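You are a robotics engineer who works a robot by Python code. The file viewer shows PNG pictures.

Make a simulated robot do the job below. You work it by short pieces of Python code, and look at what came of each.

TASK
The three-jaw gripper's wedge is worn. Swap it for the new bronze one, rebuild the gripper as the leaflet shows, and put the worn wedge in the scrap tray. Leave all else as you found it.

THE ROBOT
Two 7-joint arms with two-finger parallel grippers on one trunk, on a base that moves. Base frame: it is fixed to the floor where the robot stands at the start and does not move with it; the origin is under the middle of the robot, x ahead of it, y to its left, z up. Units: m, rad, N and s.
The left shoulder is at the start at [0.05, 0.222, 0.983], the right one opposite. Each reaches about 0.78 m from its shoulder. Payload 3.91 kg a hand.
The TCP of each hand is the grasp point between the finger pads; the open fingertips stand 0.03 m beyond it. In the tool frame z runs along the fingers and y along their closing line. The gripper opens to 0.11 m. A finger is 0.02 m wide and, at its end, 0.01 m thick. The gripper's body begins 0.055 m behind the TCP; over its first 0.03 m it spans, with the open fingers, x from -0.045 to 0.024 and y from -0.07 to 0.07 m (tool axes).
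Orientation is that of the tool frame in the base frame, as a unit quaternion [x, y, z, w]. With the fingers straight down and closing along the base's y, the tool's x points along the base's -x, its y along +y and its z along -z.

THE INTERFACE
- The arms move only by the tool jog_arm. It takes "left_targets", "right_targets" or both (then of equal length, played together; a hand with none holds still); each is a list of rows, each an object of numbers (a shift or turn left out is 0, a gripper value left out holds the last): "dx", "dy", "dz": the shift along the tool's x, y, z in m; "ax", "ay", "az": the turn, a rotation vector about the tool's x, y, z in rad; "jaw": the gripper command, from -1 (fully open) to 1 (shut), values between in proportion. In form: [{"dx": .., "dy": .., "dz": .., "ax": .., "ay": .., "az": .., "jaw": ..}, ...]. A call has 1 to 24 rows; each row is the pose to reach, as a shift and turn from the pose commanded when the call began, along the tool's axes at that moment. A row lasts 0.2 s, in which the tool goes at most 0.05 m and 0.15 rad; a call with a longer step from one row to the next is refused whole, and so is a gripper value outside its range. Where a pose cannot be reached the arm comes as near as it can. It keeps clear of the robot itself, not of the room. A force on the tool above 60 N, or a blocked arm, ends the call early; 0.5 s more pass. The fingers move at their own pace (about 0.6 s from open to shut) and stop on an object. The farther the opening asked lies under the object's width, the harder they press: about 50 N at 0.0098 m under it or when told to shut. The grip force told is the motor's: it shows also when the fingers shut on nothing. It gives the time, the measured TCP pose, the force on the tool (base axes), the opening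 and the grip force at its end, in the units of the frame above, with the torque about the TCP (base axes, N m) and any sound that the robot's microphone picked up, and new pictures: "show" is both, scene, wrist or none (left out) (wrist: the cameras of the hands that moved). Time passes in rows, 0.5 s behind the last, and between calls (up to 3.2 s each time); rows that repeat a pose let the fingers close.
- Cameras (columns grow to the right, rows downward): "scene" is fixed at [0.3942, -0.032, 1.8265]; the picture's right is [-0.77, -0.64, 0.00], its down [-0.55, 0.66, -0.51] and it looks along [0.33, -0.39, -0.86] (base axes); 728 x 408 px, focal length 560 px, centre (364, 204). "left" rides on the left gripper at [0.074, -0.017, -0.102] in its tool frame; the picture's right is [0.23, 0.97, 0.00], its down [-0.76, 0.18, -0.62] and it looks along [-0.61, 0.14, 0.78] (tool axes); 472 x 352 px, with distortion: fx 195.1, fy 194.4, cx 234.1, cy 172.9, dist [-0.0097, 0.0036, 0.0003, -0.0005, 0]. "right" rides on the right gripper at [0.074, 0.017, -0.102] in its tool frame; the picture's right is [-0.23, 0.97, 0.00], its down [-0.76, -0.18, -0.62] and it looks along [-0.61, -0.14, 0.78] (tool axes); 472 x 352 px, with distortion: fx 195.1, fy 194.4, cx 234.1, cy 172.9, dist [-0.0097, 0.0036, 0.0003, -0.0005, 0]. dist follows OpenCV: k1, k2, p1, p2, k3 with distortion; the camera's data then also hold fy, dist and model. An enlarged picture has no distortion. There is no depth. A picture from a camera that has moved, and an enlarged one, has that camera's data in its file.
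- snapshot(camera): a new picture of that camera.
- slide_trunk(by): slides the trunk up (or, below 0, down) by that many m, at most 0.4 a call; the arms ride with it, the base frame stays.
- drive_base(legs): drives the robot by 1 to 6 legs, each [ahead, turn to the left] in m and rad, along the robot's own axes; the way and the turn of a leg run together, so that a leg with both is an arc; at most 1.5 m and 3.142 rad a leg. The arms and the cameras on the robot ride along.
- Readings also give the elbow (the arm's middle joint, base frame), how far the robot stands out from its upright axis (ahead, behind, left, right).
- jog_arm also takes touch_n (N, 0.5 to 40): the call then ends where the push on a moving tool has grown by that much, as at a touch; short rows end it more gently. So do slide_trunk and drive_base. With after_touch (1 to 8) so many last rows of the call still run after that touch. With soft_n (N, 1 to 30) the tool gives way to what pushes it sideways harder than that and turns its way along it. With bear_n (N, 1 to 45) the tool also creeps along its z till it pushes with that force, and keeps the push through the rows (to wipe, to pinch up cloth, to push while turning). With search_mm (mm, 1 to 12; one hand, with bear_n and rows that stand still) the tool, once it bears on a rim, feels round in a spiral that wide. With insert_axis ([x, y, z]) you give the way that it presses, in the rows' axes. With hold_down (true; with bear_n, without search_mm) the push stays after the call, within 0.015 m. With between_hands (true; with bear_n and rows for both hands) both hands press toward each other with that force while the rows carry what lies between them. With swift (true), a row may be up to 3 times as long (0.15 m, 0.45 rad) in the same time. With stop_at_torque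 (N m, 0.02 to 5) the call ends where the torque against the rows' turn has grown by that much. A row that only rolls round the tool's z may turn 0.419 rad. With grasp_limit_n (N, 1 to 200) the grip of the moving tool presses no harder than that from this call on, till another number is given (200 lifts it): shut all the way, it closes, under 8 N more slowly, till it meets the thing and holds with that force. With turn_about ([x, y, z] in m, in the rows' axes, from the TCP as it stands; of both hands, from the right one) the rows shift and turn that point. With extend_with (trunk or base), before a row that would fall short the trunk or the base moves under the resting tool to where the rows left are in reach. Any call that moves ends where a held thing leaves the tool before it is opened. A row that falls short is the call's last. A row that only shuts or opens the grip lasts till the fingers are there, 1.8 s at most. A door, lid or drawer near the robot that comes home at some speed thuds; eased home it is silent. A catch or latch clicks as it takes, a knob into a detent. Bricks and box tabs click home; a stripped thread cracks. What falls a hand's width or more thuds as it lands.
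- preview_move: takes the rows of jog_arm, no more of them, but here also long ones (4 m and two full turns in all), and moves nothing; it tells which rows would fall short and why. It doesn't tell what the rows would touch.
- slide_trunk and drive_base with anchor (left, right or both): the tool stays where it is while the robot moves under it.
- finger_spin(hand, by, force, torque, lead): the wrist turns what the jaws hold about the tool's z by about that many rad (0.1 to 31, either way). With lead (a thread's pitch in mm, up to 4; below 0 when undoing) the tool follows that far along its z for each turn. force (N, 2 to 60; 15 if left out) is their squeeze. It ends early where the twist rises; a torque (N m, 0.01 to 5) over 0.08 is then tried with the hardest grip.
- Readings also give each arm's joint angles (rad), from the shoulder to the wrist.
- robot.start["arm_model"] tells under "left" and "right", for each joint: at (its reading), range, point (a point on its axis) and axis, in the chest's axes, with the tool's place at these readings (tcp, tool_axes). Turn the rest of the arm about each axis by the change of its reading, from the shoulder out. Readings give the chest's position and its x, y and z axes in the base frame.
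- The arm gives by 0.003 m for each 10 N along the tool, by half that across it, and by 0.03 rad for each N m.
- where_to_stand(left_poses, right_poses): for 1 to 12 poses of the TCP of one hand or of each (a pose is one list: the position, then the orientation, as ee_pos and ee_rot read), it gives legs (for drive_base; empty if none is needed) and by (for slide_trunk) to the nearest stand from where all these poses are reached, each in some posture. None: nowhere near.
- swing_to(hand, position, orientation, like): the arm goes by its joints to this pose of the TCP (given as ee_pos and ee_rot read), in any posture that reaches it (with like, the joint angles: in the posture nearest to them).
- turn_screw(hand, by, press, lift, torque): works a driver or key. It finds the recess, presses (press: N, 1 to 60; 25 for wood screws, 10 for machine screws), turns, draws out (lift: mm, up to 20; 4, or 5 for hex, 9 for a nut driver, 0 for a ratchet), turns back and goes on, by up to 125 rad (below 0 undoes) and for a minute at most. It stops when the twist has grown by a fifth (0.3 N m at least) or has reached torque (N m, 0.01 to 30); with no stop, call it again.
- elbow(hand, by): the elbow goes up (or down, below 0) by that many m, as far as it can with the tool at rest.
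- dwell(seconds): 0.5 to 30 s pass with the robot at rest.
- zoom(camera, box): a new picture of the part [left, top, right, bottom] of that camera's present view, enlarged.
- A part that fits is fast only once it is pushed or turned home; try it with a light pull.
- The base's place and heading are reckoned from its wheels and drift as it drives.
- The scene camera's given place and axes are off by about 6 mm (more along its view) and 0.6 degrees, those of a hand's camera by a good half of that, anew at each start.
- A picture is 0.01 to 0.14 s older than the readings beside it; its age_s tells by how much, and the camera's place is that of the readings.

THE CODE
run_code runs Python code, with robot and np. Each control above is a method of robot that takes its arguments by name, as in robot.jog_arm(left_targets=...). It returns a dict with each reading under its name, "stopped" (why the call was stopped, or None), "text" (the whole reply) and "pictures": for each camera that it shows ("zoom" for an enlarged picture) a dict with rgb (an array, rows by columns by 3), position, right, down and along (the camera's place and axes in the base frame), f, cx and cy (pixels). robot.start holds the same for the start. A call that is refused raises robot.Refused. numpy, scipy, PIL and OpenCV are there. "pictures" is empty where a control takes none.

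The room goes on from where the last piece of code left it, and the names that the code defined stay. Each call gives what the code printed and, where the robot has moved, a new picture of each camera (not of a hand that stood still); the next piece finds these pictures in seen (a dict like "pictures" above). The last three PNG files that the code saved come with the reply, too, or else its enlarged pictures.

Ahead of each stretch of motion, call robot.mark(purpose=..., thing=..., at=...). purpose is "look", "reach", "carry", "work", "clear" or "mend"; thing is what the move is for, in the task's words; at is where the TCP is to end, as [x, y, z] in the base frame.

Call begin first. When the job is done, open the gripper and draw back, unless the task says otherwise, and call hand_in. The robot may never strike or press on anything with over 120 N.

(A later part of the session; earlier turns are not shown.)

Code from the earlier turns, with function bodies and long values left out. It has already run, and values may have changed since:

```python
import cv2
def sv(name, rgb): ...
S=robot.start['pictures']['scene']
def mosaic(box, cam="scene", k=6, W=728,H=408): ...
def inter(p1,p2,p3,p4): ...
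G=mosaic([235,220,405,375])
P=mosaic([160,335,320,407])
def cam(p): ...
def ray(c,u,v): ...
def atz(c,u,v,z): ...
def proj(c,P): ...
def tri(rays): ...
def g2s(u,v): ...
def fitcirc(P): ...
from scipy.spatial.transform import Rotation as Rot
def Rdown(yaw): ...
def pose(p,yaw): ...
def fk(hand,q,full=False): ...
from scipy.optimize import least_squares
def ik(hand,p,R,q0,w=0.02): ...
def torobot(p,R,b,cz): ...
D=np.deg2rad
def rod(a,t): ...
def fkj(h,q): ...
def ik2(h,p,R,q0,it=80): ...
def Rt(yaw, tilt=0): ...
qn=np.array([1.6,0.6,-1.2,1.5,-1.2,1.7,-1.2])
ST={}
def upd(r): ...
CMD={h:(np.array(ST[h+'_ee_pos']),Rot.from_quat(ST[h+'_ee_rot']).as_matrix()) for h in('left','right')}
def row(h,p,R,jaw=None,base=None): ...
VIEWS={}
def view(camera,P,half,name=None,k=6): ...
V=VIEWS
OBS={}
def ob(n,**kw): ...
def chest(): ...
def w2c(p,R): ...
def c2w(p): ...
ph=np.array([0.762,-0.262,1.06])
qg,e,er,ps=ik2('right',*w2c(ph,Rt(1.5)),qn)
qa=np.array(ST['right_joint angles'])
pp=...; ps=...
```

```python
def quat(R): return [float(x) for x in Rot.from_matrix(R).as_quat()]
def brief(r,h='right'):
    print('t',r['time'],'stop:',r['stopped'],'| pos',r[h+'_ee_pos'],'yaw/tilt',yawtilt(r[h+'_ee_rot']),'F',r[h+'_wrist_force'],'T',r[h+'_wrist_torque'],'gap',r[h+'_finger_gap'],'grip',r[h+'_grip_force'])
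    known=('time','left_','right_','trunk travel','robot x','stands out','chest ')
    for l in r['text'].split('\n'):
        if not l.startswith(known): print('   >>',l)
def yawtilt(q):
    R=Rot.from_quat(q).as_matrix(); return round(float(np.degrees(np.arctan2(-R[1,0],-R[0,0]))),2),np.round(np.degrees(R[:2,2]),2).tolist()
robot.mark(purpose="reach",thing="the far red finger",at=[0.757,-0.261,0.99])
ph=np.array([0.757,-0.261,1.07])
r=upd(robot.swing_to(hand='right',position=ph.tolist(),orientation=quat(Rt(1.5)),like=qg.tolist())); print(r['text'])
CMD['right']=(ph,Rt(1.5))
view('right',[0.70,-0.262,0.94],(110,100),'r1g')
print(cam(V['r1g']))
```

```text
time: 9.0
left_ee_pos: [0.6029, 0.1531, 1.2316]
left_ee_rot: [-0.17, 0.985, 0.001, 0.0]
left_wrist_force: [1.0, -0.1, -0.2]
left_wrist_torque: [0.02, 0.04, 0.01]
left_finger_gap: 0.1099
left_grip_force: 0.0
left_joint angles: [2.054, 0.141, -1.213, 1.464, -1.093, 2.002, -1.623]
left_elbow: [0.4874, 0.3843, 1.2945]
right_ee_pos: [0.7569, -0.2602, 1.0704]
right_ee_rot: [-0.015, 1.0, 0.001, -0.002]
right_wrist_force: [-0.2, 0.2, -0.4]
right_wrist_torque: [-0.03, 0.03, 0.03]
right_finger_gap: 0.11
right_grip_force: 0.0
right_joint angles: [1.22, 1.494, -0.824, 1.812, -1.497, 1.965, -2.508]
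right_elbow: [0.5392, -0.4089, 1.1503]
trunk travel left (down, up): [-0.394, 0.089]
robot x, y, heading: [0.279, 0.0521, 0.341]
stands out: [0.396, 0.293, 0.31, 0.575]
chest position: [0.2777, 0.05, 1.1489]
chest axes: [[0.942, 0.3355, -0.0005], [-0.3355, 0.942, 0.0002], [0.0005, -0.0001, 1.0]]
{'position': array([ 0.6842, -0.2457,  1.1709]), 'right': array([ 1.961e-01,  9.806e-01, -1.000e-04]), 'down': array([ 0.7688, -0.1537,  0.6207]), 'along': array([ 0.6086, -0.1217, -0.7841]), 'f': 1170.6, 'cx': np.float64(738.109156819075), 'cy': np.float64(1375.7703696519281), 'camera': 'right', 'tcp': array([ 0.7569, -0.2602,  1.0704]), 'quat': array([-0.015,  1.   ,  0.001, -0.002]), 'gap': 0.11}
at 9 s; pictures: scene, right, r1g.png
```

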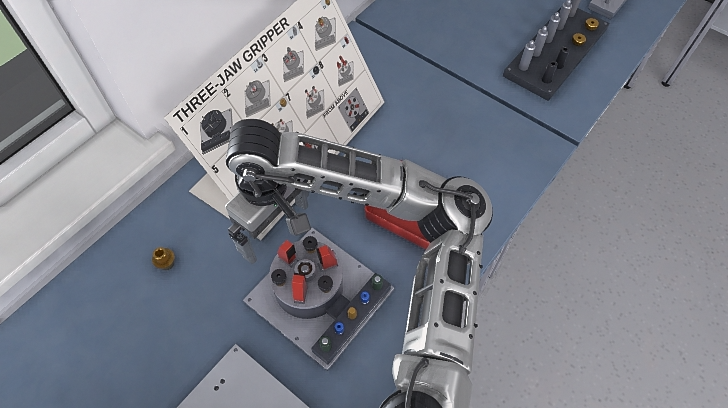

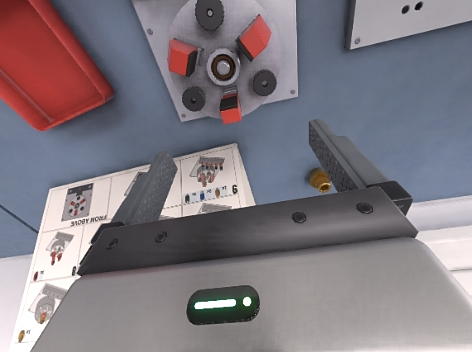

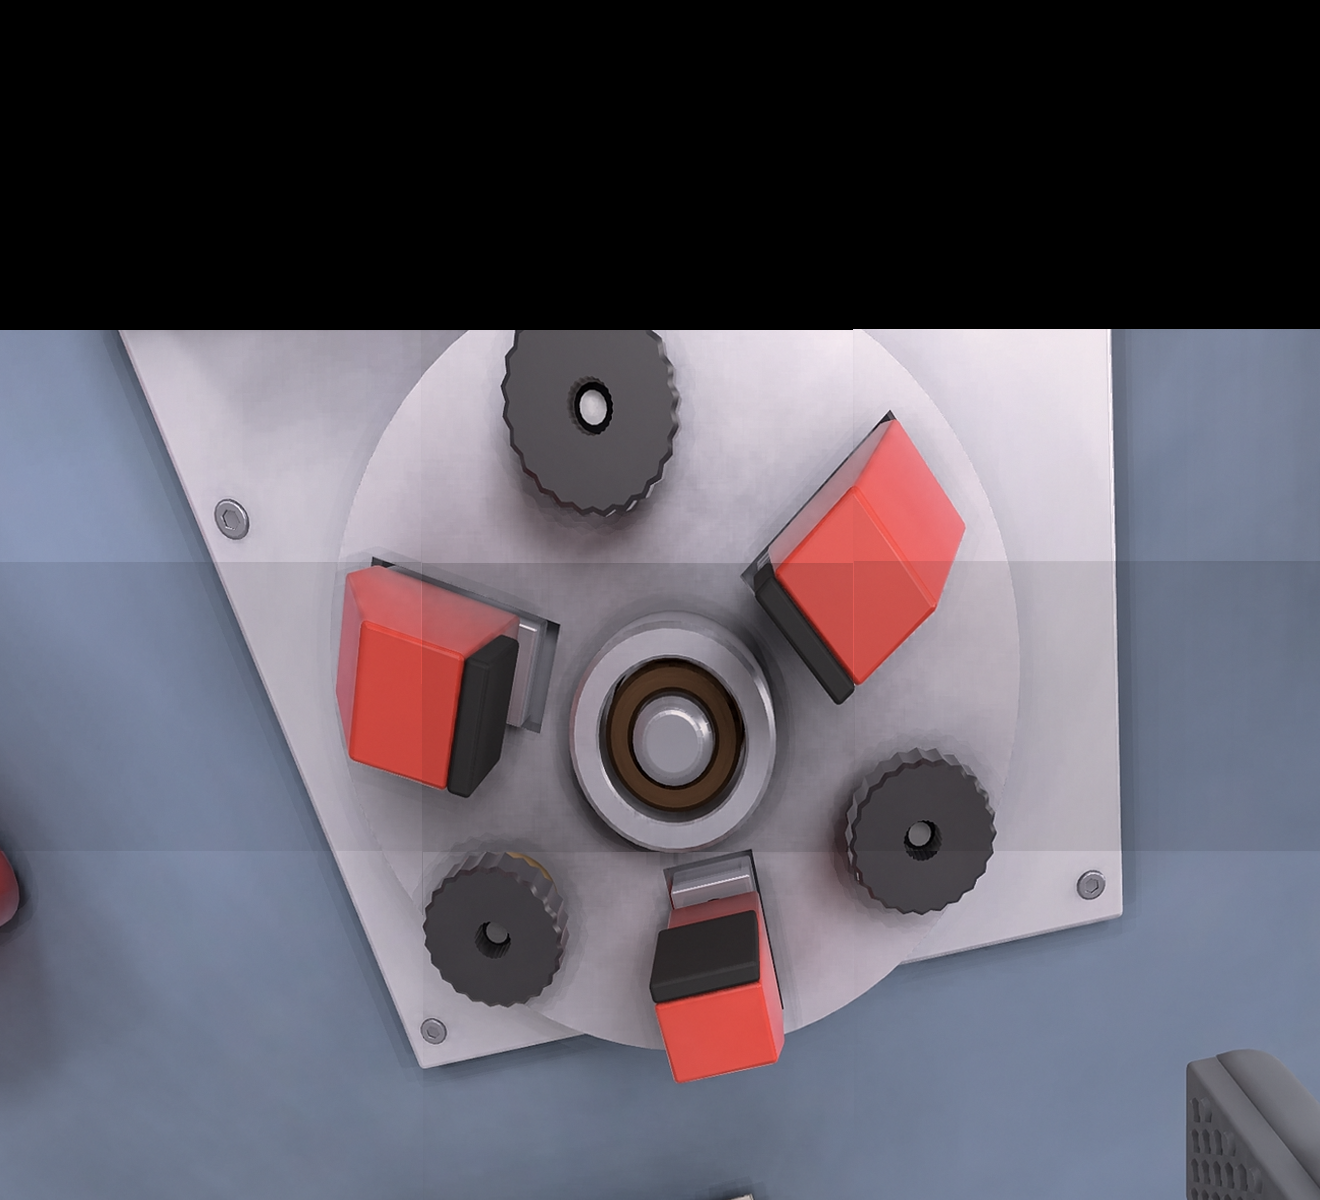

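```python
def tool2w(p,h='right',c=None):
    pos,q=(c['tcp'],c['quat']) if c is not None else (np.array(ST[h+'_ee_pos']),ST[h+'_ee_rot'])
    return np.array(p)@Rot.from_quat(q).as_matrix().T+pos
def draw(c,pts,name,scale=1,col=(0,255,0),img=None):
    im=c['rgb'].copy() if img is None else img
    if scale!=1 and img is None: im=cv2.resize(im,None,fx=scale,fy=scale,interpolation=cv2.INTER_CUBIC)
    for uv in np.atleast_2d(proj(c,np.array(pts))):
        x,y=((uv+.5)*scale-.5)
        cv2.circle(im,(int(round(x*16)),int(round(y*16))),24,col,-1,cv2.LINE_AA,4)
    if name: sv(name,im)
    return im
view('right',(240,175),(150,65),'r1f'); view('right',(405,28),(62,26),'r1r'); view('right',(322,180),(18,18),'r1w')
g=ST['right_finger_gap']/2
draw(V['r1f'],[tool2w([x,y,z]) for x in(-.01,.01) for y in(-g,g) for z in(0.03,0.0,-0.03)],'a.png')
sv('b.png',V['r1r']['rgb']); sv('c.png',cv2.resize(V['r1w']['rgb'],None,fx=2,fy=2))
```

```text
at 9 s; pictures: a.png, b.png, c.png
```

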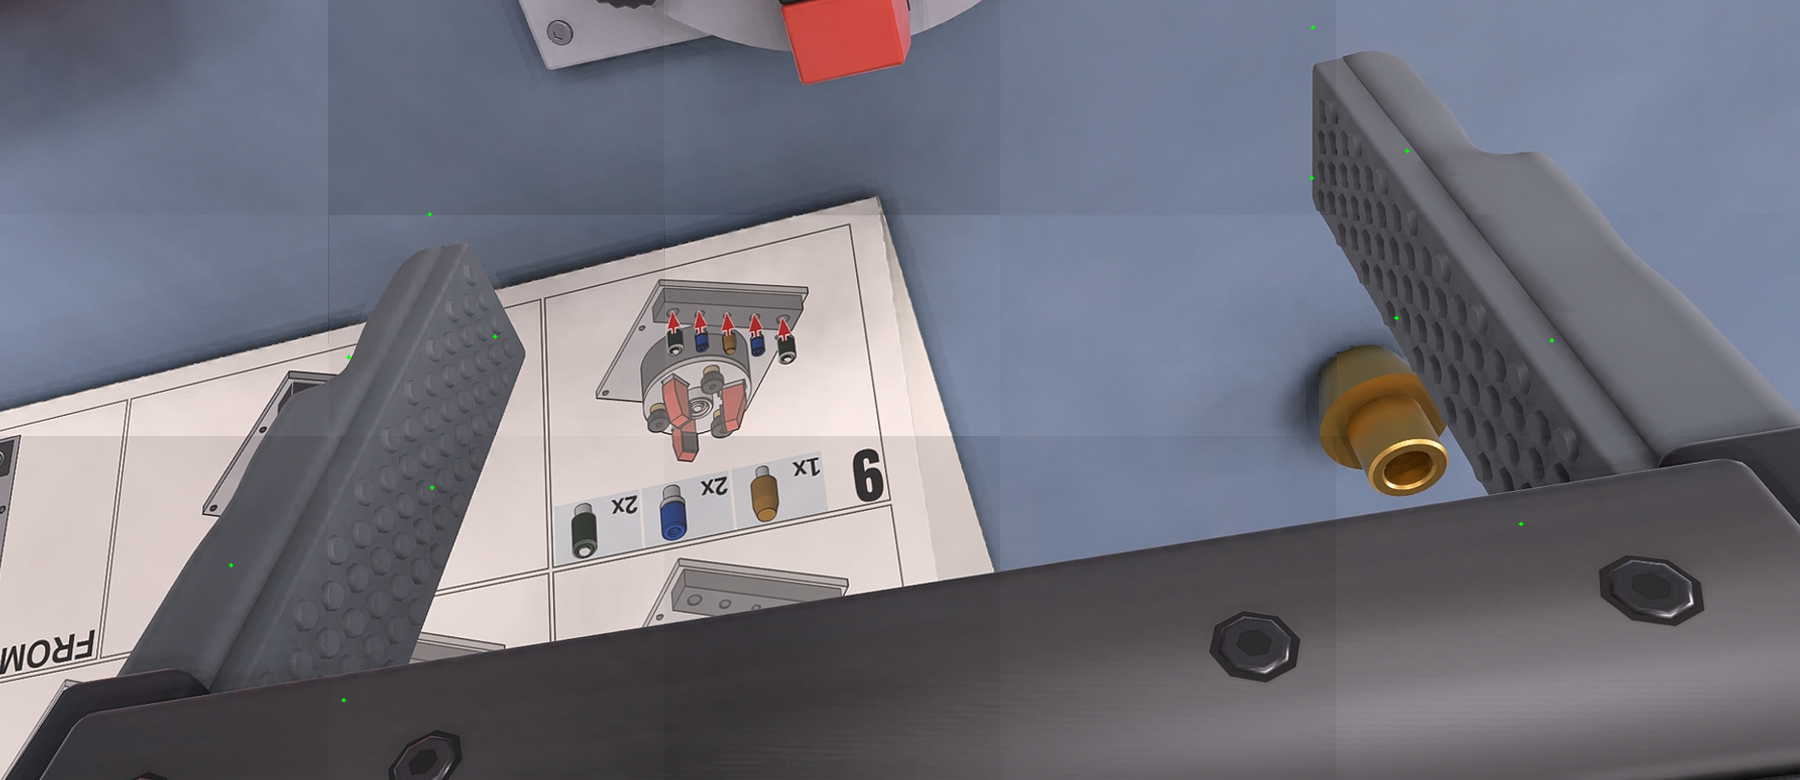

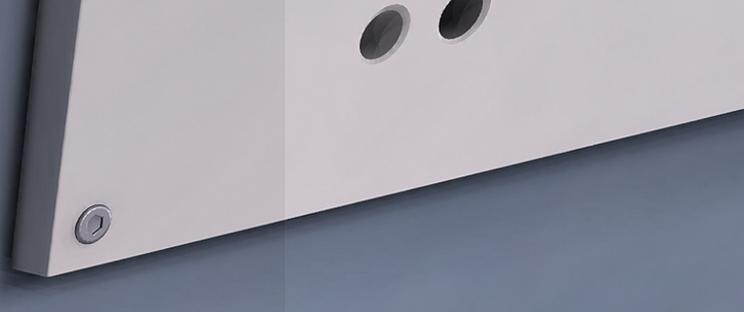

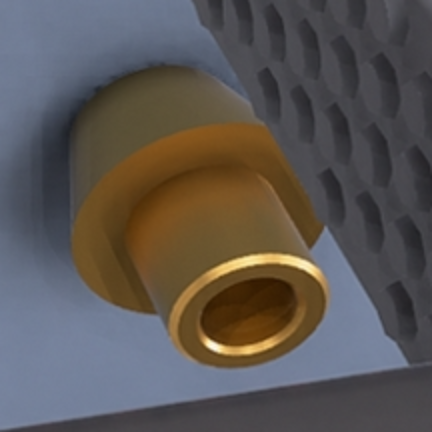

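```python
ob('rod',r1g=(671.5,740));ob('nA',r1g=(591,405));ob('nB',r1g=(922.5,840));ob('nC',r1g=(492.5,939.5))
ob('b1',r1g=(231,519));ob('b3',r1g=(1091,885));ob('b4',r1g=(433,1031))
ob('F1i-',r1g=(656,1006),r0g=(291,612),s0g=(347,148));ob('F1i+',r1g=(762,984),r0g=(346,616),s0g=(307,191));ob('F1o+',r1g=(779,1061),r0g=(347,657),s0g=(270,163));ob('F1o-',r1g=(677,1082),r0g=(292,653),s0g=(311,120))
ob('F2o+',r1g=(855,487),r0g=(421,424),s0g=(409,381));ob('F2o-',r1g=(936,607),r0g=(449,479),s0g=(345,376));ob('F2i+',r1g=(775,573),r0g=(381,444),s0g=(417,334));ob('F2i-',r1g=(858,685),r0g=(409,501),s0g=(356,327))
ob('F3o-',r1g=(363,620),r0g=(193,400),s0g=(570,203));ob('F3o+',r1g=(349,758),r0g=(167,451),s0g=(548,152));ob('F3i-',r1g=(465,657),r0g=(237,427),s0g=(521,221));ob('F3i+',r1g=(447,791),r0g=(212,481),s0g=(499,165))
ob('h1a',r1r=(385,34));ob('rc1',r1r=(48,276));ob('rb1',r1r=(93,224),r0r=(67.5,527),l0r=(81.5,286.5),s0r=(453.5,91))
ob('wtop',r0w=(124,152),l0w=(77,139.5),r1w=(124.5,154.5))
TIPS=[('r1f',(+1,-1),(468,243)),('r1f',(-1,-1),(525,353)),('r1f',(1,1),(1313,65)),('r1f',(-1,1),(1313,198))]
def poseid(k): return k[:2] if not k[2].isdigit() else k[:3]
def RC(c): 
    R=np.stack([c['right'],c['down'],c['along']],1); u,s,vt=np.linalg.svd(R); return u@vt
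def corr(c,x,pn=None):
    R=RC(c); d=dict(c); p=np.array(c['position'])+R@x[:3]; R2=R@Rot.from_rotvec(x[3:]).as_matrix()
    if pn is not None:
        Rn=Rot.from_rotvec(pn[3:]).as_matrix(); p=c['tcp']+Rn@(p-c['tcp'])+pn[:3]; R2=Rn@R2
    d.update(position=p,right=R2[:,0],down=R2[:,1],along=R2[:,2]); return d
CAL={'right':np.zeros(6),'left':np.zeros(6),'scene':np.zeros(6)}; PTS={}; PN={}
COPL=[['h1a','h1b','h2a','h2b','h3a','h3b','sp1','sp2','sp3','f3','f4','f5','rc1','rc2','rc3'],['b1','b2','b3','b4'],['nA','nB','nC'],['g1','g2'],[n for n in OBS if n[0]=='F']]
TIPG=np.array([0.01,0.03,0.0])
def BA(verbose=True,extra=None):
    global TIPG
    names=list(OBS); pids=sorted({poseid(k) for o in OBS.values() for k in o if k[0]!='s'})
    for n in names:
        if n not in PTS: PTS[n]=tri([ray(corr(V[k],CAL[V[k]['camera']]),*uv) for k,uv in OBS[n].items()])[0]
    byv={}
    for i,n in enumerate(names):
        for k,uv in OBS[n].items(): byv.setdefault(k,[]).append((i,uv))
    byv={k:(np.array([a for a,b in v]),np.array([b for a,b in v],float)) for k,v in byv.items()}
    x0=np.r_[CAL['right'],CAL['left'],CAL['scene'],TIPG,np.concatenate([PN.get(p,np.zeros(6)) for p in pids]),np.concatenate([PTS[n] for n in names])]
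    def un(x): return {'right':x[:6],'left':x[6:12],'scene':x[12:18]},x[18:21],dict(zip(pids,x[21:21+6*len(pids)].reshape(-1,6))),x[21+6*len(pids):].reshape(-1,3)
    def f(x,det=False):
        cal,tg,pn,Pp=un(x); res=[];dd={}
        for k,(ii,uv) in byv.items():
            c=corr(V[k],cal[V[k]['camera']],pn.get(poseid(k))); e=np.atleast_2d(proj(c,Pp[ii]))-uv; res.append(e.ravel()/1.2); dd[k]=(ii,e)
        te=[]
        for k,(sx,sy),uv in TIPS:
            c=corr(V[k],cal[V[k]['camera']]); e=proj(c,tool2w([sx*tg[0],sy*(c['gap']/2+tg[2]),tg[1]],c=c))-uv; res.append(e/2.5); te.append(e.round(1).tolist())
        if det: return dd,te
        res+= [cal['right']/np.r_[[.003]*3,[.006]*3],cal['left']/np.r_[[.003]*3,[.006]*3],cal['scene']/np.r_[[.01]*3,[.012]*3],(tg-[.01,.03,0])/[.002,.0015,.0005]]
        res+=[v/np.r_[[.0005]*3,[.002]*3] for v in pn.values()]
        for g in COPL:
            zz=Pp[[names.index(n) for n in g if n in names],2]; res.append((zz-zz.mean())/0.0002)
        if extra: res.append(extra(dict(zip(names,Pp))))
        return np.concatenate(res)
    s=least_squares(f,x0,x_scale=1e-3,loss='soft_l1',f_scale=2,max_nfev=25)
    cal,TIPG,pn,Pp=un(s.x); CAL.update(cal); PN.update(pn); PTS.update(dict(zip(names,Pp)))
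    dd,te=f(s.x,True)
    cov=np.linalg.pinv(s.jac.T@s.jac); sd=np.sqrt(np.diag(cov))
    print('cost',round(s.cost,1),{k:(np.round(v[:3]*1e3,1).tolist(),np.degrees(v[3:]).round(2).tolist()) for k,v in cal.items()},'tip',TIPG.round(4),te)
    print('sd right',(sd[:6]*1e3).round(2))
    print({k:(np.round(v[:3]*1e3,1).tolist(),np.degrees(v[3:]).round(2).tolist()) for k,v in pn.items()})
    for k,(ii,e) in dd.items():
        bad=[(names[i],ee.round(1).tolist()) for i,ee in zip(ii,e) if np.linalg.norm(ee)>3]
        if bad: print(k,bad)
    if verbose:
        for i,n in enumerate(names): print(n,PTS[n].round(4),(sd[21+6*len(pids)+3*i:][:3]*1e3).round(1))
import time; t=time.time(); BA(); print(time.time()-t)
```

```text
cost 121.0 {'right': ([-1.6, 0.4, -8.3], [-0.08, -0.25, -0.02]), 'left': ([-0.4, 2.9, -3.2], [-0.04, -0.05, -0.02]), 'scene': ([1.1, 2.0, 1.3], [-0.14, 0.03, 0.29])} tip [ 0.0093  0.0249 -0.0006] [[-2.1, -1.7], [-2.2, -2.9], [-0.1, 0.3], [-0.8, 0.9]]
sd right [0.64 1.52 2.12 3.13 3.6  2.45]
{'l0': ([-0.0, -0.0, 0.2], [-0.02, -0.01, -0.01]), 'r0': ([1.5, 0.8, -0.4], [0.09, 0.01, 0.21]), 'r1': ([0.0, 3.0, 2.0], [-0.16, -0.03, -0.18])}
r0g [('nB', [-0.9, 2.9]), ('b2', [2.8, -1.6])]
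s0g [('b1', [-2.3, -2.8]), ('b3', [3.3, -5.7]), ('F2o-', [-1.1, -3.5]), ('F3i+', [1.1, 3.4])]
r1g [('b3', [7.6, -0.1])]
h1a [ 0.7102 -0.0472  0.8831] [1.4 1.5 4. ]
h1b [ 0.71   -0.0336  0.883 ] [1.4 1.5 4. ]
h2a [0.7087 0.0273 0.883 ] [1.5 1.8 4. ]
h2b [0.7084 0.0412 0.883 ] [1.6 1.9 4. ]
h3a [0.7072 0.1018 0.883 ] [1.7 2.2 4. ]
h3b [0.7069 0.1156 0.883 ] [1.7 2.3 4. ]
sp1 [0.6464 0.0578 0.883 ] [1.5 1.9 4. ]
sp2 [0.6457 0.0974 0.883 ] [1.6 2.2 4. ]
sp3 [0.6449 0.1372 0.883 ] [1.7 2.4 4. ]
f3 [0.5855 0.0316 0.883 ] [1.5 1.8 4. ]
f4 [0.5845 0.0812 0.883 ] [1.6 2.1 4. ]
f5 [0.5835 0.1307 0.883 ] [1.7 2.4 4. ]
rc1 [ 0.739  -0.1041  0.8831] [1.4 1.3 4. ]
rc2 [0.7334 0.1736 0.883 ] [1.9 2.6 4. ]
rc3 [0.5553 0.1692 0.883 ] [1.8 2.6 4. ]
rod [ 0.715  -0.2629  0.958 ] [1.2 1.3 4. ]
nA [ 0.6704 -0.2636  0.9651] [1.  1.2 3.7]
nB [ 0.7373 -0.2236  0.965 ] [1.2 1.2 3.7]
nC [ 0.7386 -0.3017  0.9651] [1.2 1.5 3.7]
b1 [ 0.6693 -0.3478  0.8859] [1.2 1.9 4.3]
b2 [ 0.6652 -0.1777  0.886 ] [1.3 1.3 4.4]
b3 [ 0.7773 -0.1766  0.8859] [1.6 1.4 4.4]
b4 [ 0.7799 -0.3458  0.886 ] [1.6 1.9 4.4]
g1 [ 0.616  -0.3333  0.9352] [1.2 1.7 4.1]
g2 [ 0.6131 -0.196   0.9352] [1.1 1.1 4.1]
F1i- [ 0.745  -0.2707  0.9973] [1.2 1.3 3.5]
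F1i+ [ 0.7447 -0.2537  0.9973] [1.2 1.2 3.5]
F1o+ [ 0.7579 -0.2534  0.9973] [1.2 1.2 3.5]
F1o- [ 0.7583 -0.2706  0.9973] [1.2 1.3 3.5]
F2o+ [ 0.6858 -0.2306  0.9978] [1.  1.1 3.5]
F2o- [ 0.7003 -0.2219  0.9972] [1.  1.1 3.5]
F2i+ [ 0.6926 -0.242   0.9973] [1.  1.1 3.5]
F2i- [ 0.7071 -0.2333  0.9973] [1.1 1.1 3.5]
F3o- [ 0.6867 -0.2961  0.9973] [1.  1.3 3.5]
F3o+ [ 0.7017 -0.3045  0.9973] [1.1 1.4 3.5]
F3i- [ 0.6933 -0.2842  0.9973] [1.  1.3 3.5]
F3i+ [ 0.7085 -0.2925  0.9973] [1.1 1.3 3.5]
rb1 [ 0.731  -0.0967  0.8841] [1.4 1.3 4. ]
wtop [ 0.9541 -0.1298  0.913 ] [2.5 1.6 4.1]
2.0411572456359863
at 9 s; pictures: none, as the robot has not moved
```

```python
def crops(items,name='a.png',r=24,k=4,cols=7):
    tiles=[]
    for lab,vk,uv in items:
        im=cv2.getRectSubPix(V[vk]['rgb'],(2*r+1,2*r+1),(float(uv[0]),float(uv[1])))
        im=cv2.resize(im,None,fx=k,fy=k,interpolation=cv2.INTER_CUBIC); c=im.shape[0]//2
        cv2.line(im,(c-5,c),(c+5,c),(0,255,0),1);cv2.line(im,(c,c-5),(c,c+5),(0,255,0),1)
        cv2.putText(im,lab+' '+vk,(2,12),0,0.45,(255,255,0),1); tiles.append(im)
    while len(tiles)%cols: tiles.append(np.zeros_like(tiles[0]))
    sv(name,np.vstack([np.hstack(tiles[i:i+cols]) for i in range(0,len(tiles),cols)]))
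crops([(n,k,uv) for n,o in OBS.items() for k,uv in o.items() if k.startswith('r1')]+[('tip',k,uv) for k,_,uv in TIPS],'a.png')
crops([(n,k,uv) for n,o in OBS.items() for k,uv in o.items() if k in('r0g','r0w')],'b.png')
crops([(n,k,uv) for n,o in OBS.items() for k,uv in o.items() if k.startswith('s0')],'c.png')
```

```text
at 9 s; pictures: a.png, b.png, c.png
```

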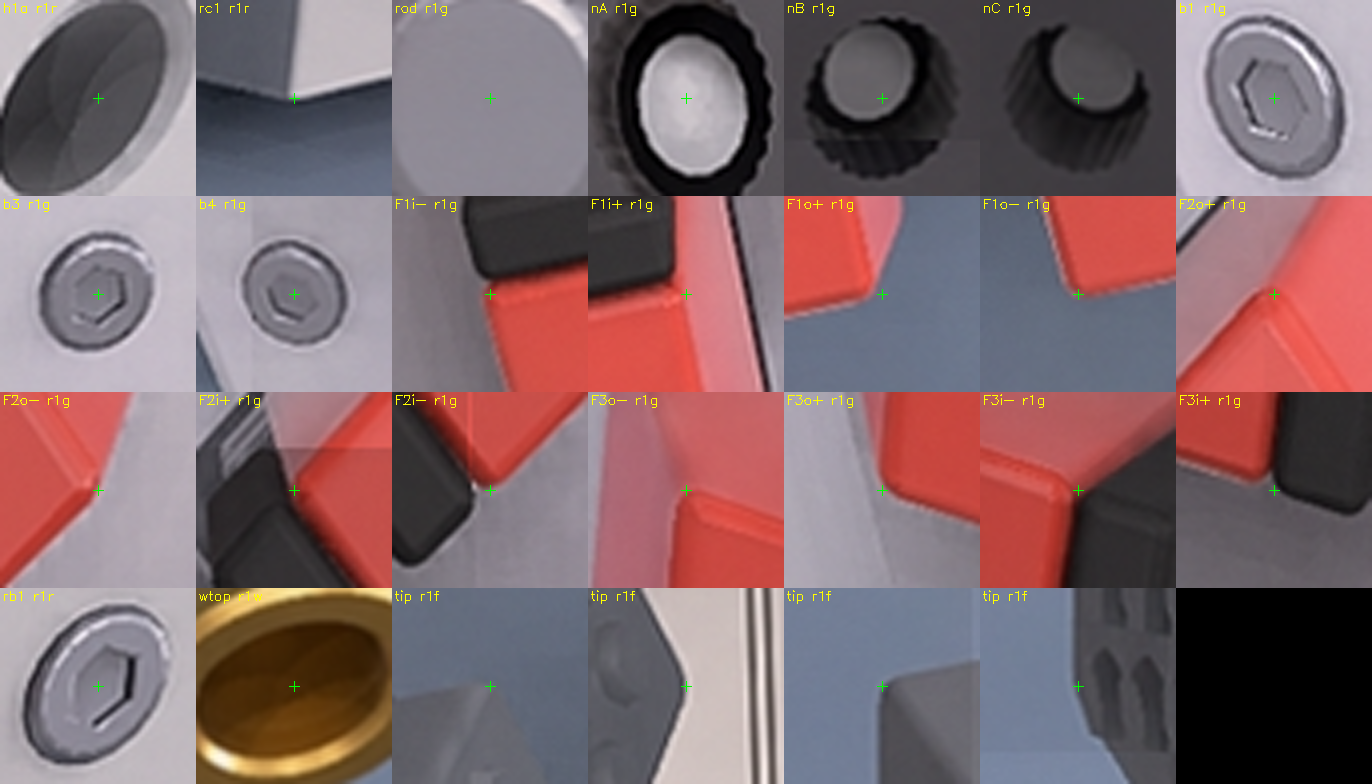

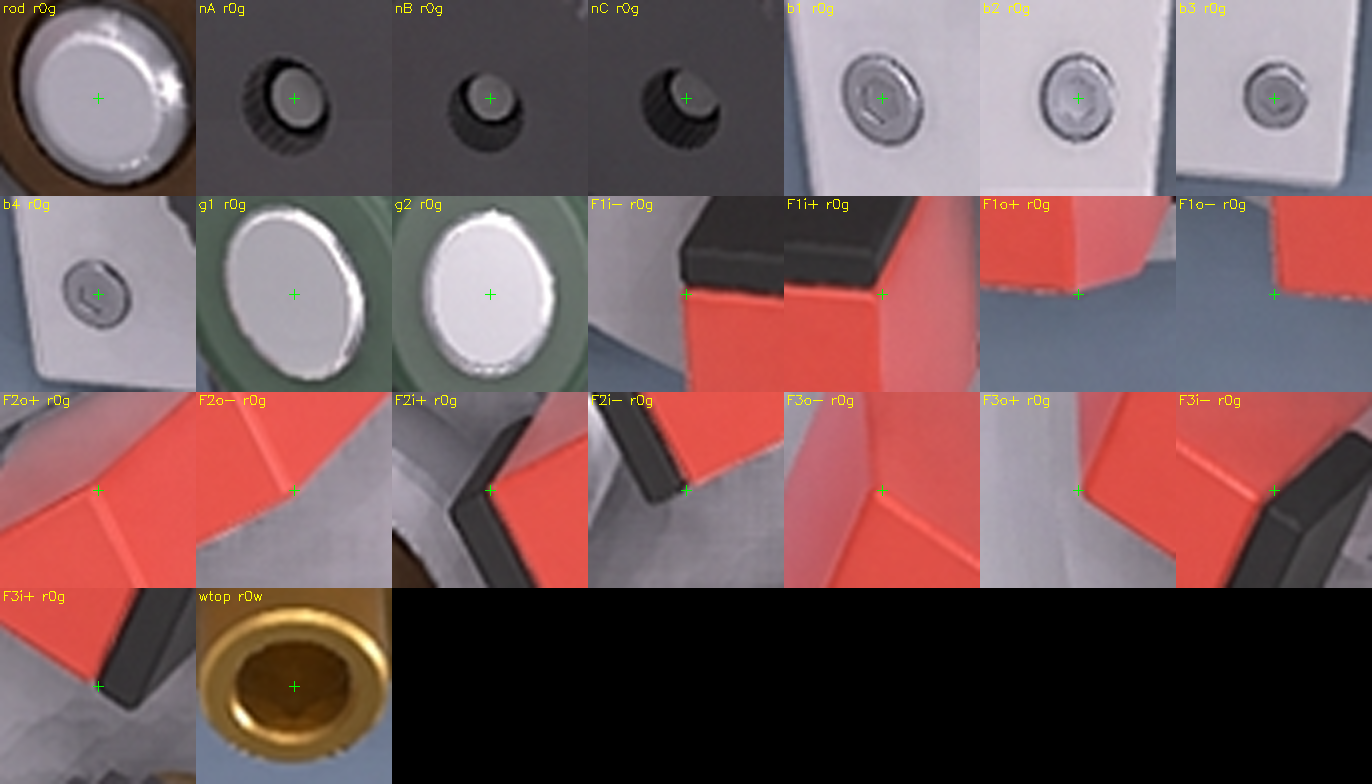

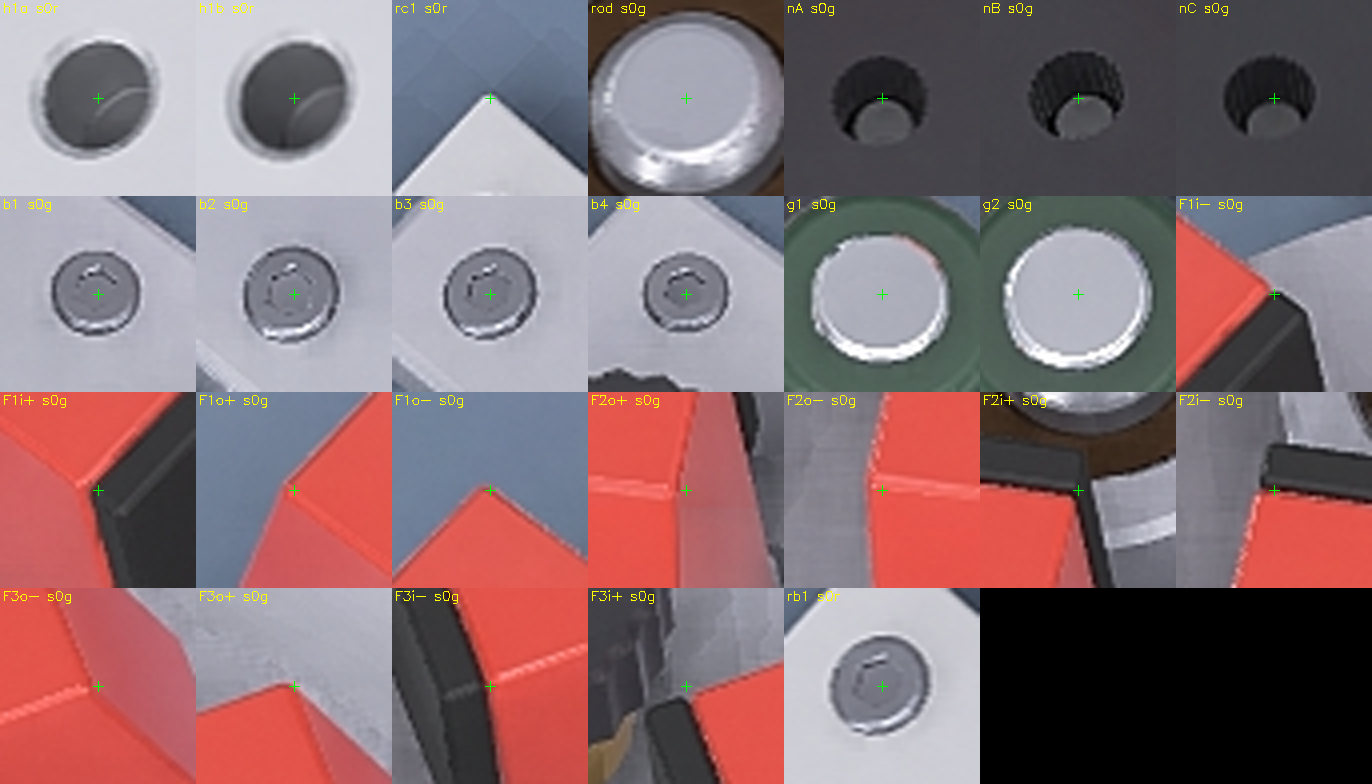

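```python
import inspect
_ls=least_squares
def least_squares(f,x0,**kw):
    if kw.get('loss')=='soft_l1': kw.update(loss='linear',max_nfev=60)
    return _ls(f,x0,**kw)
BA()
for k in ['r0g','r0r','r1g','r1f']:
    c=V[k]; R=Rot.from_quat(c['quat']).as_matrix(); print(k,(R.T@(c['position']-c['tcp'])).round(4),(R.T@RC(c)).T.round(4).tolist())
```

```text
cost 44.7 {'right': ([-2.0, -2.8, -4.8], [-0.01, -0.19, 0.08]), 'left': ([0.8, -0.7, -0.7], [-0.04, -0.04, 0.11]), 'scene': ([-1.5, 6.7, -3.9], [-0.02, 0.44, 0.47])} tip [ 0.0094  0.0305 -0.0003] [[-0.4, -0.6], [-0.4, -1.5], [0.8, 0.4], [0.1, 1.3]]
sd right [0.48 0.87 1.36 2.7  2.66 2.26]
{'l0': ([-0.0, 0.0, 0.0], [0.01, -0.0, -0.01]), 'r0': ([0.4, -0.2, 0.2], [-0.03, 0.01, 0.13]), 'r1': ([-0.4, 0.2, -0.2], [-0.01, -0.04, -0.09])}
h1a [ 0.7091 -0.0475  0.8747] [1.2 0.9 2.2]
h1b [ 0.7089 -0.0336  0.8747] [1.2 1.  2.2]
h2a [0.7077 0.0274 0.8747] [1.3 1.1 2.2]
h2b [0.7074 0.0414 0.8747] [1.4 1.2 2.2]
h3a [0.7064 0.1025 0.8748] [1.5 1.4 2.2]
h3b [0.7061 0.1164 0.8748] [1.5 1.4 2.2]
sp1 [0.645  0.0583 0.8747] [1.3 1.2 2.2]
sp2 [0.6444 0.0982 0.8748] [1.4 1.4 2.2]
sp3 [0.6437 0.1384 0.8748] [1.5 1.5 2.2]
f3 [0.5836 0.0321 0.8747] [1.3 1.2 2.2]
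f4 [0.5826 0.082  0.8747] [1.4 1.4 2.2]
f5 [0.5818 0.132  0.8747] [1.4 1.5 2.2]
rc1 [ 0.738  -0.105   0.8748] [1.2 0.8 2.2]
rc2 [0.7329 0.1748 0.8748] [1.7 1.7 2.2]
rc3 [0.5534 0.1708 0.8747] [1.5 1.7 2.2]
rod [ 0.7148 -0.2658  0.9457] [1.  0.6 2.4]
nA [ 0.6692 -0.2666  0.953 ] [0.9 0.6 2. ]
nB [ 0.7375 -0.2257  0.9529] [1.  0.6 2. ]
nC [ 0.7389 -0.3055  0.9529] [1.  0.7 2. ]
b1 [ 0.6682 -0.3541  0.867 ] [1.  1.  2.3]
b2 [ 0.6654 -0.1798  0.867 ] [1.  0.8 2.3]
b3 [ 0.7798 -0.1778  0.8671] [1.3 0.8 2.3]
b4 [ 0.7827 -0.3524  0.867 ] [1.2 1.  2.3]
g1 [ 0.6139 -0.3381  0.9207] [0.9 1.  2.6]
g2 [ 0.6114 -0.1977  0.9207] [0.9 0.7 2.6]
F1i- [ 0.7454 -0.274   0.9858] [1.  0.6 1.9]
F1i+ [ 0.7451 -0.2565  0.9858] [1.  0.5 1.9]
F1o+ [ 0.7587 -0.2562  0.9858] [1.  0.6 1.9]
F1o- [ 0.759  -0.2738  0.9858] [1.  0.6 1.9]
F2o+ [ 0.685  -0.2329  0.9858] [0.8 0.5 1.9]
F2o- [ 0.6998 -0.2239  0.9857] [0.9 0.5 1.9]
F2i+ [ 0.6919 -0.2445  0.9858] [0.8 0.5 1.9]
F2i- [ 0.7068 -0.2356  0.9858] [0.9 0.5 1.9]
F3o- [ 0.686  -0.2999  0.9858] [0.8 0.6 1.9]
F3o+ [ 0.7012 -0.3085  0.9858] [0.9 0.7 1.9]
F3i- [ 0.6927 -0.2877  0.9858] [0.8 0.6 1.9]
F3i+ [ 0.7083 -0.2962  0.9858] [0.9 0.6 1.9]
rb1 [ 0.7301 -0.0974  0.8752] [1.2 0.8 2.2]
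wtop [ 0.9544 -0.1312  0.9049] [1.8 1.  2.3]
r0g [ 0.0747  0.0182 -0.1017] [[-0.2295, 0.9733, 0.0018], [-0.7601, -0.1781, -0.6249], [-0.6079, -0.1448, 0.7807]]
r0r [ 0.0747  0.0182 -0.1017] [[-0.2295, 0.9733, 0.0018], [-0.7601, -0.1781, -0.6249], [-0.6079, -0.1448, 0.7807]]
r1g [ 0.0726  0.0169 -0.1002] [[-0.2254, 0.9743, 0.0012], [-0.7614, -0.1754, -0.6241], [-0.6078, -0.1416, 0.7814]]
r1f [ 0.0726  0.0169 -0.1002] [[-0.2254, 0.9743, 0.0012], [-0.7614, -0.1754, -0.6241], [-0.6078, -0.1416, 0.7814]]
at 9 s; pictures: none, as the robot has not moved
```

```python
from scipy.spatial.transform import Slerp
from scipy.ndimage import gaussian_filter1d
def J(gap): return float(np.clip(1-gap/0.055,-1,1))
def plan(h,wps,v=0.04,w=0.12,rnd=0.012,jaw=None,endslow=1.0):
    """wps: list of (p,R); smooth path, eased at both ends; v m/row, w rad/row. jaw: value, or (value, start fraction)"""
    p0,R0=CMD[h]; Ps=[np.array(p0)]+[np.array(p,float) for p,R in wps]; Rs=[R0]+[R for p,R in wps]
    rv=[np.zeros(3)]
    for a,b in zip(Rs[:-1],Rs[1:]): rv.append(rv[-1]+Rot.from_matrix(b@a.T).as_rotvec())
    X=np.c_[np.array(Ps),np.array(rv)*v/w]
    seg=np.maximum(np.maximum(np.linalg.norm(np.diff(X[:,:3],axis=0),axis=1),np.linalg.norm(np.diff(X[:,3:],axis=0),axis=1)),1e-6)
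    s=np.r_[0,np.cumsum(seg)]; Ltot=s[-1]; ss=np.linspace(0,Ltot,400)
    Pd=np.stack([np.interp(ss,s,X[:,i]) for i in range(3)],1)
    if rnd>0 and len(wps)>1:
        sg=min(rnd/Ltot*400,60); pad=np.vstack([2*Pd[0]-Pd[:0:-1],Pd,2*Pd[-1]-Pd[-2::-1]]); Pd=gaussian_filter1d(pad,sg,axis=0)[399:799]
    sl=Slerp(s,Rot.from_matrix(np.array(Rs)))
    for n in range(1,60):
        sp=np.ones(n)
        if n>=2: sp[0]=0.5; sp[-1]=0.35*endslow
        if n>=4: sp[-2]=min(1,0.75*endslow)
        if Ltot/sp.sum()<=v: break
    si=np.clip(np.cumsum(sp)/sp.sum()*Ltot,0,Ltot)
    rows=[]
    for i,x in enumerate(si):
        p=np.array([np.interp(x,ss,Pd[:,k]) for k in range(3)]); R=sl(x).as_matrix()
        jw=None
        if jaw is not None:
            val,fr=jaw if isinstance(jaw,tuple) else (jaw,0)
            if x/Ltot>=fr: jw=val
        rows.append(row(h,p,R,jw))
    return rows
def meas(h='right'): return np.array(ST[h+'_ee_pos']),Rot.from_quat(ST[h+'_ee_rot']).as_matrix()
def endpose(h,rw):
    p0,R0=CMD[h]; return p0+R0@np.array([rw.get(k,0) for k in('dx','dy','dz')]),R0@Rot.from_rotvec([rw.get(k,0) for k in('ax','ay','az')]).as_matrix()
def run(rows,h='right',quiet=False,**kw):
    assert len(rows)<=24,len(rows)
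    e=endpose(h,rows[-1])
    r=upd(robot.jog_arm(**{h+'_targets':rows},**kw))
    if r['stopped'] or any(k in kw for k in('bear_n','soft_n','search_mm')): CMD[h]=(meas(h)[0],e[1])
    else: CMD[h]=e
    if not quiet:
        brief(r,h); print('   rows',len(rows),'meas-cmd mm',((meas(h)[0]-e[0])*1e3).round(1),'q',r[h+'_joint angles'])
    return r
def go(wps,h='right',v=0.04,w=0.12,rnd=0.012,jaw=None,endslow=1.0,extra=(),**kw):
    rows=plan(h,wps,v,w,rnd,jaw,endslow)
    rows+= [dict(rows[-1],**x) for x in extra]
    return run(rows,h,**kw)
def cv_(name): 
    c=V[name]; return corr(c,CAL[c['camera']],PN.get(poseid(name)))
C0=(PTS['nA']+PTS['nB']+PTS['nC'])[:2]/3; YAW=1.0
def pol(r,az,z,t=0): a=D(az+YAW); return np.array([C0[0]+r*np.cos(a)-t*np.sin(a),C0[1]+r*np.sin(a)+t*np.cos(a),z])
print(C0)
pF1=pol(0.041,0,0.988); print(pF1)
robot.mark(purpose="reach",thing="the far red finger",at=pF1.tolist())
r=go([(pF1+[0,0,0.045],Rt(1.0)),(pF1,Rt(1.0))],v=0.022,jaw=J(0.034))
c=view('right',pF1+[-0.02,0,-0.03],(90,75),'r2g')
im=draw(cv_('r2g'),[PTS[n] for n in PTS if n[0] in 'Fn' or n=='rod'],'r2g.png')
```

```text
[ 0.71520131 -0.26592696]
[ 0.75619507 -0.26521141  0.988     ]
t 10.6 stop: None | pos [0.7571, -0.2637, 0.9887] yaw/tilt (1.26, [-0.23, -0.0]) F [0.4, 0.9, -0.7] T [0.05, 0.0, -0.02] gap 0.0335 grip 0.0
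   >> right joints allow a turn about the tool's z of: [5.411, -0.349]
   rows 6 meas-cmd mm [0.9 1.5 0.7] q [1.04, 1.587, -0.958, 1.878, -1.538, 1.649, -2.524]
at 11 s; pictures: scene, right, r2g.png
```

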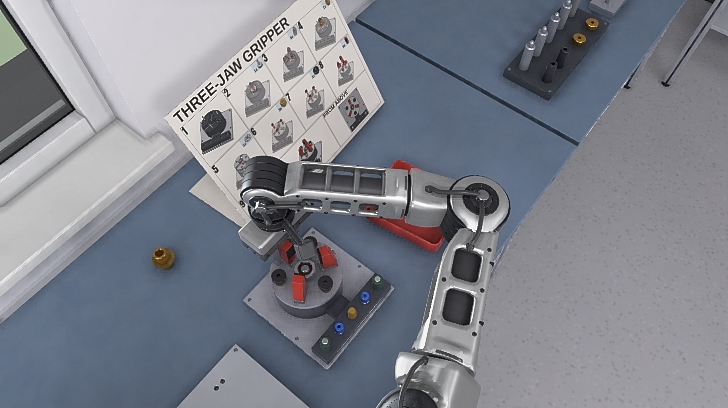

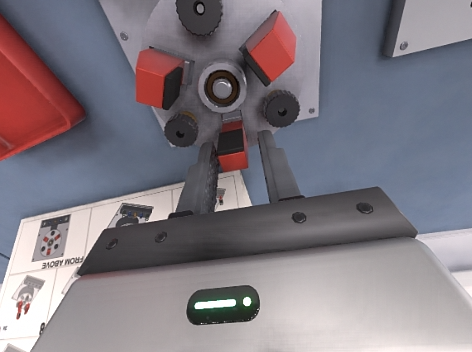

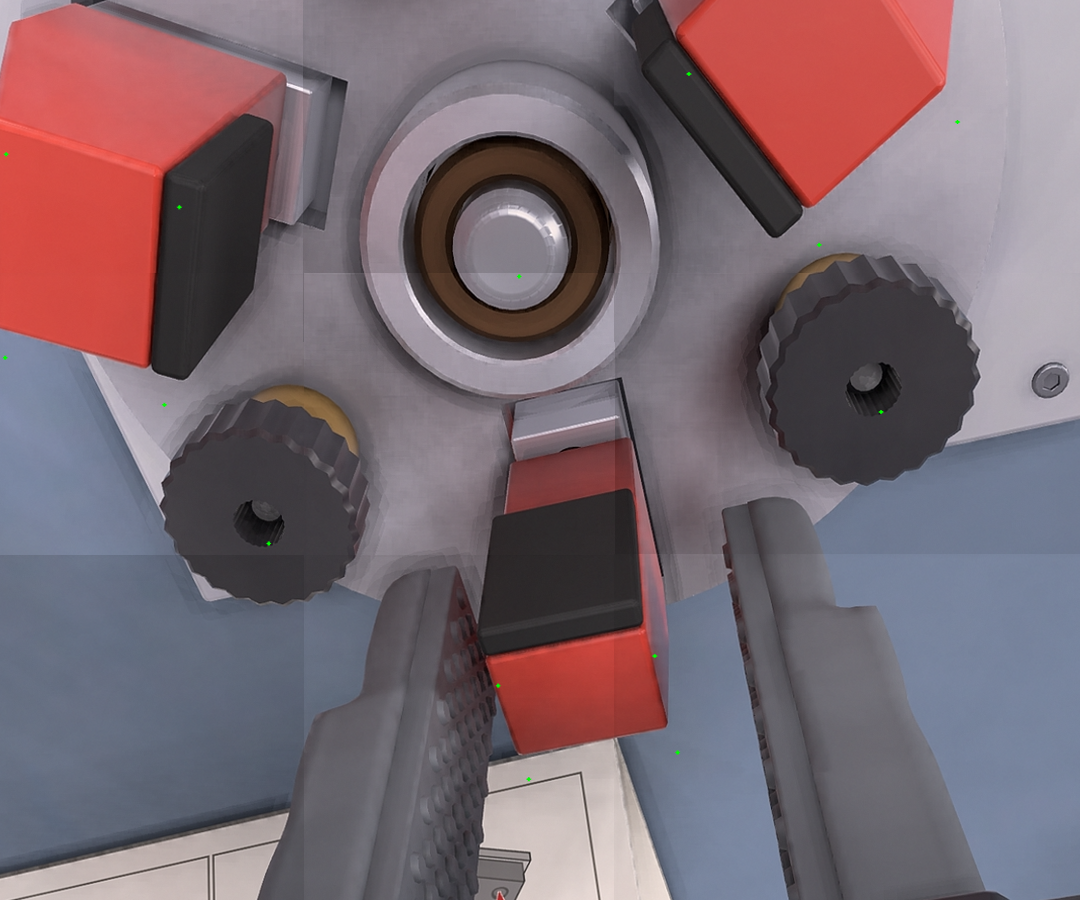

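```python
for k in ['r2g']:
    c=V[k]; R=Rot.from_quat(c['quat']).as_matrix(); print(k,(R.T@(c['position']-c['tcp'])).round(4),(R.T@RC(c)).T.round(4).tolist())
print(cam(seen['right'])['position'],V['r2g']['position'],robot.snapshot(camera='right')['pictures']['right']['position'])
print(robot.snapshot(camera='right')['text'])
ob('rod',r2g=(511,255));ob('nB',r2g=(873,389));ob('nC',r2g=(259,521));ob('b3',r2g=(1050,380))
ob('F1i-',r2g=(486,657));ob('F1i+',r2g=(644,627));ob('F1o+',r2g=(668,726));ob('F1o-',r2g=(519,755))
ob('F2o-',r2g=(946,84));ob('F2i+',r2g=(676,37));ob('F2i-',r2g=(810,209));ob('F3i-',r2g=(163,175));ob('F3i+',r2g=(150,367))
TIPS+=[('r2g',(1,-1),(457,568)),('r2g',(1,1),(723,509))]
crops([(n,k,uv) for n,o in OBS.items() for k,uv in o.items() if k.startswith('r2')]+[('tip',k,uv) for k,_,uv in TIPS[4:]],'a.png',r=32,k=3)
BA()
```

```text
r2g [ 0.076   0.0172 -0.1001] [[-0.2281, 0.9736, 0.0009], [-0.7606, -0.1776, -0.6244], [-0.6078, -0.1431, 0.7811]]
[ 0.6811 -0.2482  1.0891] [ 0.6811 -0.2482  1.0891] [ 0.6811 -0.2482  1.0891]
taken
cost 114.6 {'right': ([-1.9, -1.8, -6.7], [0.21, -0.21, 0.02]), 'left': ([2.1, -0.2, -2.7], [0.09, -0.0, 0.18]), 'scene': ([-2.7, 5.9, -7.5], [-0.08, 0.62, 0.38])} tip [0.0103 0.0316 0.0007] [[-3.6, -11.0], [0.9, -2.3], [0.4, -11.4], [-0.2, 1.0], [3.3, 9.8], [-0.8, 13.9]]
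sd right [0.41 0.85 1.19 2.31 2.32 2.18]
{'l0': ([-0.1, 0.0, 0.1], [0.0, 0.01, -0.02]), 'r0': ([0.1, -0.1, 0.1], [0.0, 0.04, 0.09]), 'r1': ([-1.3, -0.1, -0.8], [-0.03, -0.01, -0.11]), 'r2': ([1.3, 0.2, 0.6], [-0.03, -0.01, 0.03])}
r0g [('nB', [-0.5, 3.1]), ('F3i-', [-2.2, 2.6])]
s0g [('F3i+', [1.9, 2.8])]
h1a [ 0.7066 -0.0474  0.8755] [0.9 0.7 1.8]
h1b [ 0.7063 -0.0334  0.8755] [1.  0.8 1.9]
h2a [0.7052 0.0277 0.8755] [1.1 0.9 1.9]
h2b [0.7049 0.0417 0.8755] [1.1 1.  1.9]
h3a [0.7039 0.1029 0.8755] [1.2 1.1 1.9]
h3b [0.7036 0.1168 0.8755] [1.3 1.2 1.9]
sp1 [0.6425 0.0587 0.8755] [1.1 1.  1.9]
sp2 [0.6418 0.0987 0.8755] [1.2 1.1 1.9]
sp3 [0.6411 0.1389 0.8755] [1.3 1.3 1.9]
f3 [0.5809 0.0324 0.8755] [1.1 1.  1.9]
f4 [0.5799 0.0825 0.8755] [1.1 1.1 1.9]
f5 [0.5791 0.1326 0.8755] [1.2 1.3 1.9]
rc1 [ 0.7355 -0.1049  0.8755] [0.9 0.6 1.8]
rc2 [0.7304 0.1752 0.8755] [1.4 1.4 1.9]
rc3 [0.5506 0.1715 0.8755] [1.3 1.4 1.9]
rod [ 0.7128 -0.266   0.9473] [0.7 0.5 2.1]
nA [ 0.667  -0.2668  0.9538] [0.6 0.5 1.7]
nB [ 0.7355 -0.2259  0.9538] [0.7 0.4 1.6]
nC [ 0.7368 -0.3058  0.9538] [0.7 0.5 1.7]
b1 [ 0.6657 -0.3546  0.8678] [0.7 0.8 1.9]
b2 [ 0.6628 -0.1799  0.8678] [0.8 0.6 1.9]
b3 [ 0.7773 -0.1779  0.8678] [0.9 0.6 1.9]
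b4 [ 0.7802 -0.3528  0.8678] [0.9 0.8 1.9]
g1 [ 0.6114 -0.3386  0.9217] [0.7 0.9 2.3]
g2 [ 0.609  -0.1978  0.9217] [0.7 0.6 2.3]
F1i- [ 0.7435 -0.2743  0.9862] [0.7 0.4 1.5]
F1i+ [ 0.7432 -0.2567  0.9863] [0.7 0.4 1.5]
F1o+ [ 0.7568 -0.2564  0.9863] [0.7 0.4 1.5]
F1o- [ 0.7573 -0.2741  0.9863] [0.7 0.4 1.5]
F2o+ [ 0.683  -0.233   0.9864] [0.6 0.4 1.5]
F2o- [ 0.6978 -0.224   0.9862] [0.6 0.4 1.5]
F2i+ [ 0.6901 -0.2447  0.9864] [0.6 0.4 1.5]
F2i- [ 0.7049 -0.2356  0.9864] [0.6 0.4 1.5]
F3o- [ 0.684  -0.3003  0.9864] [0.6 0.5 1.5]
F3o+ [ 0.6993 -0.3089  0.9863] [0.6 0.5 1.6]
F3i- [ 0.6909 -0.2883  0.9864] [0.6 0.4 1.5]
F3i+ [ 0.7061 -0.2966  0.9863] [0.6 0.5 1.5]
rb1 [ 0.7277 -0.0974  0.8759] [0.9 0.6 1.9]
wtop [ 0.9521 -0.1312  0.9051] [1.5 0.8 2. ]
at 11 s; pictures: a.png
```

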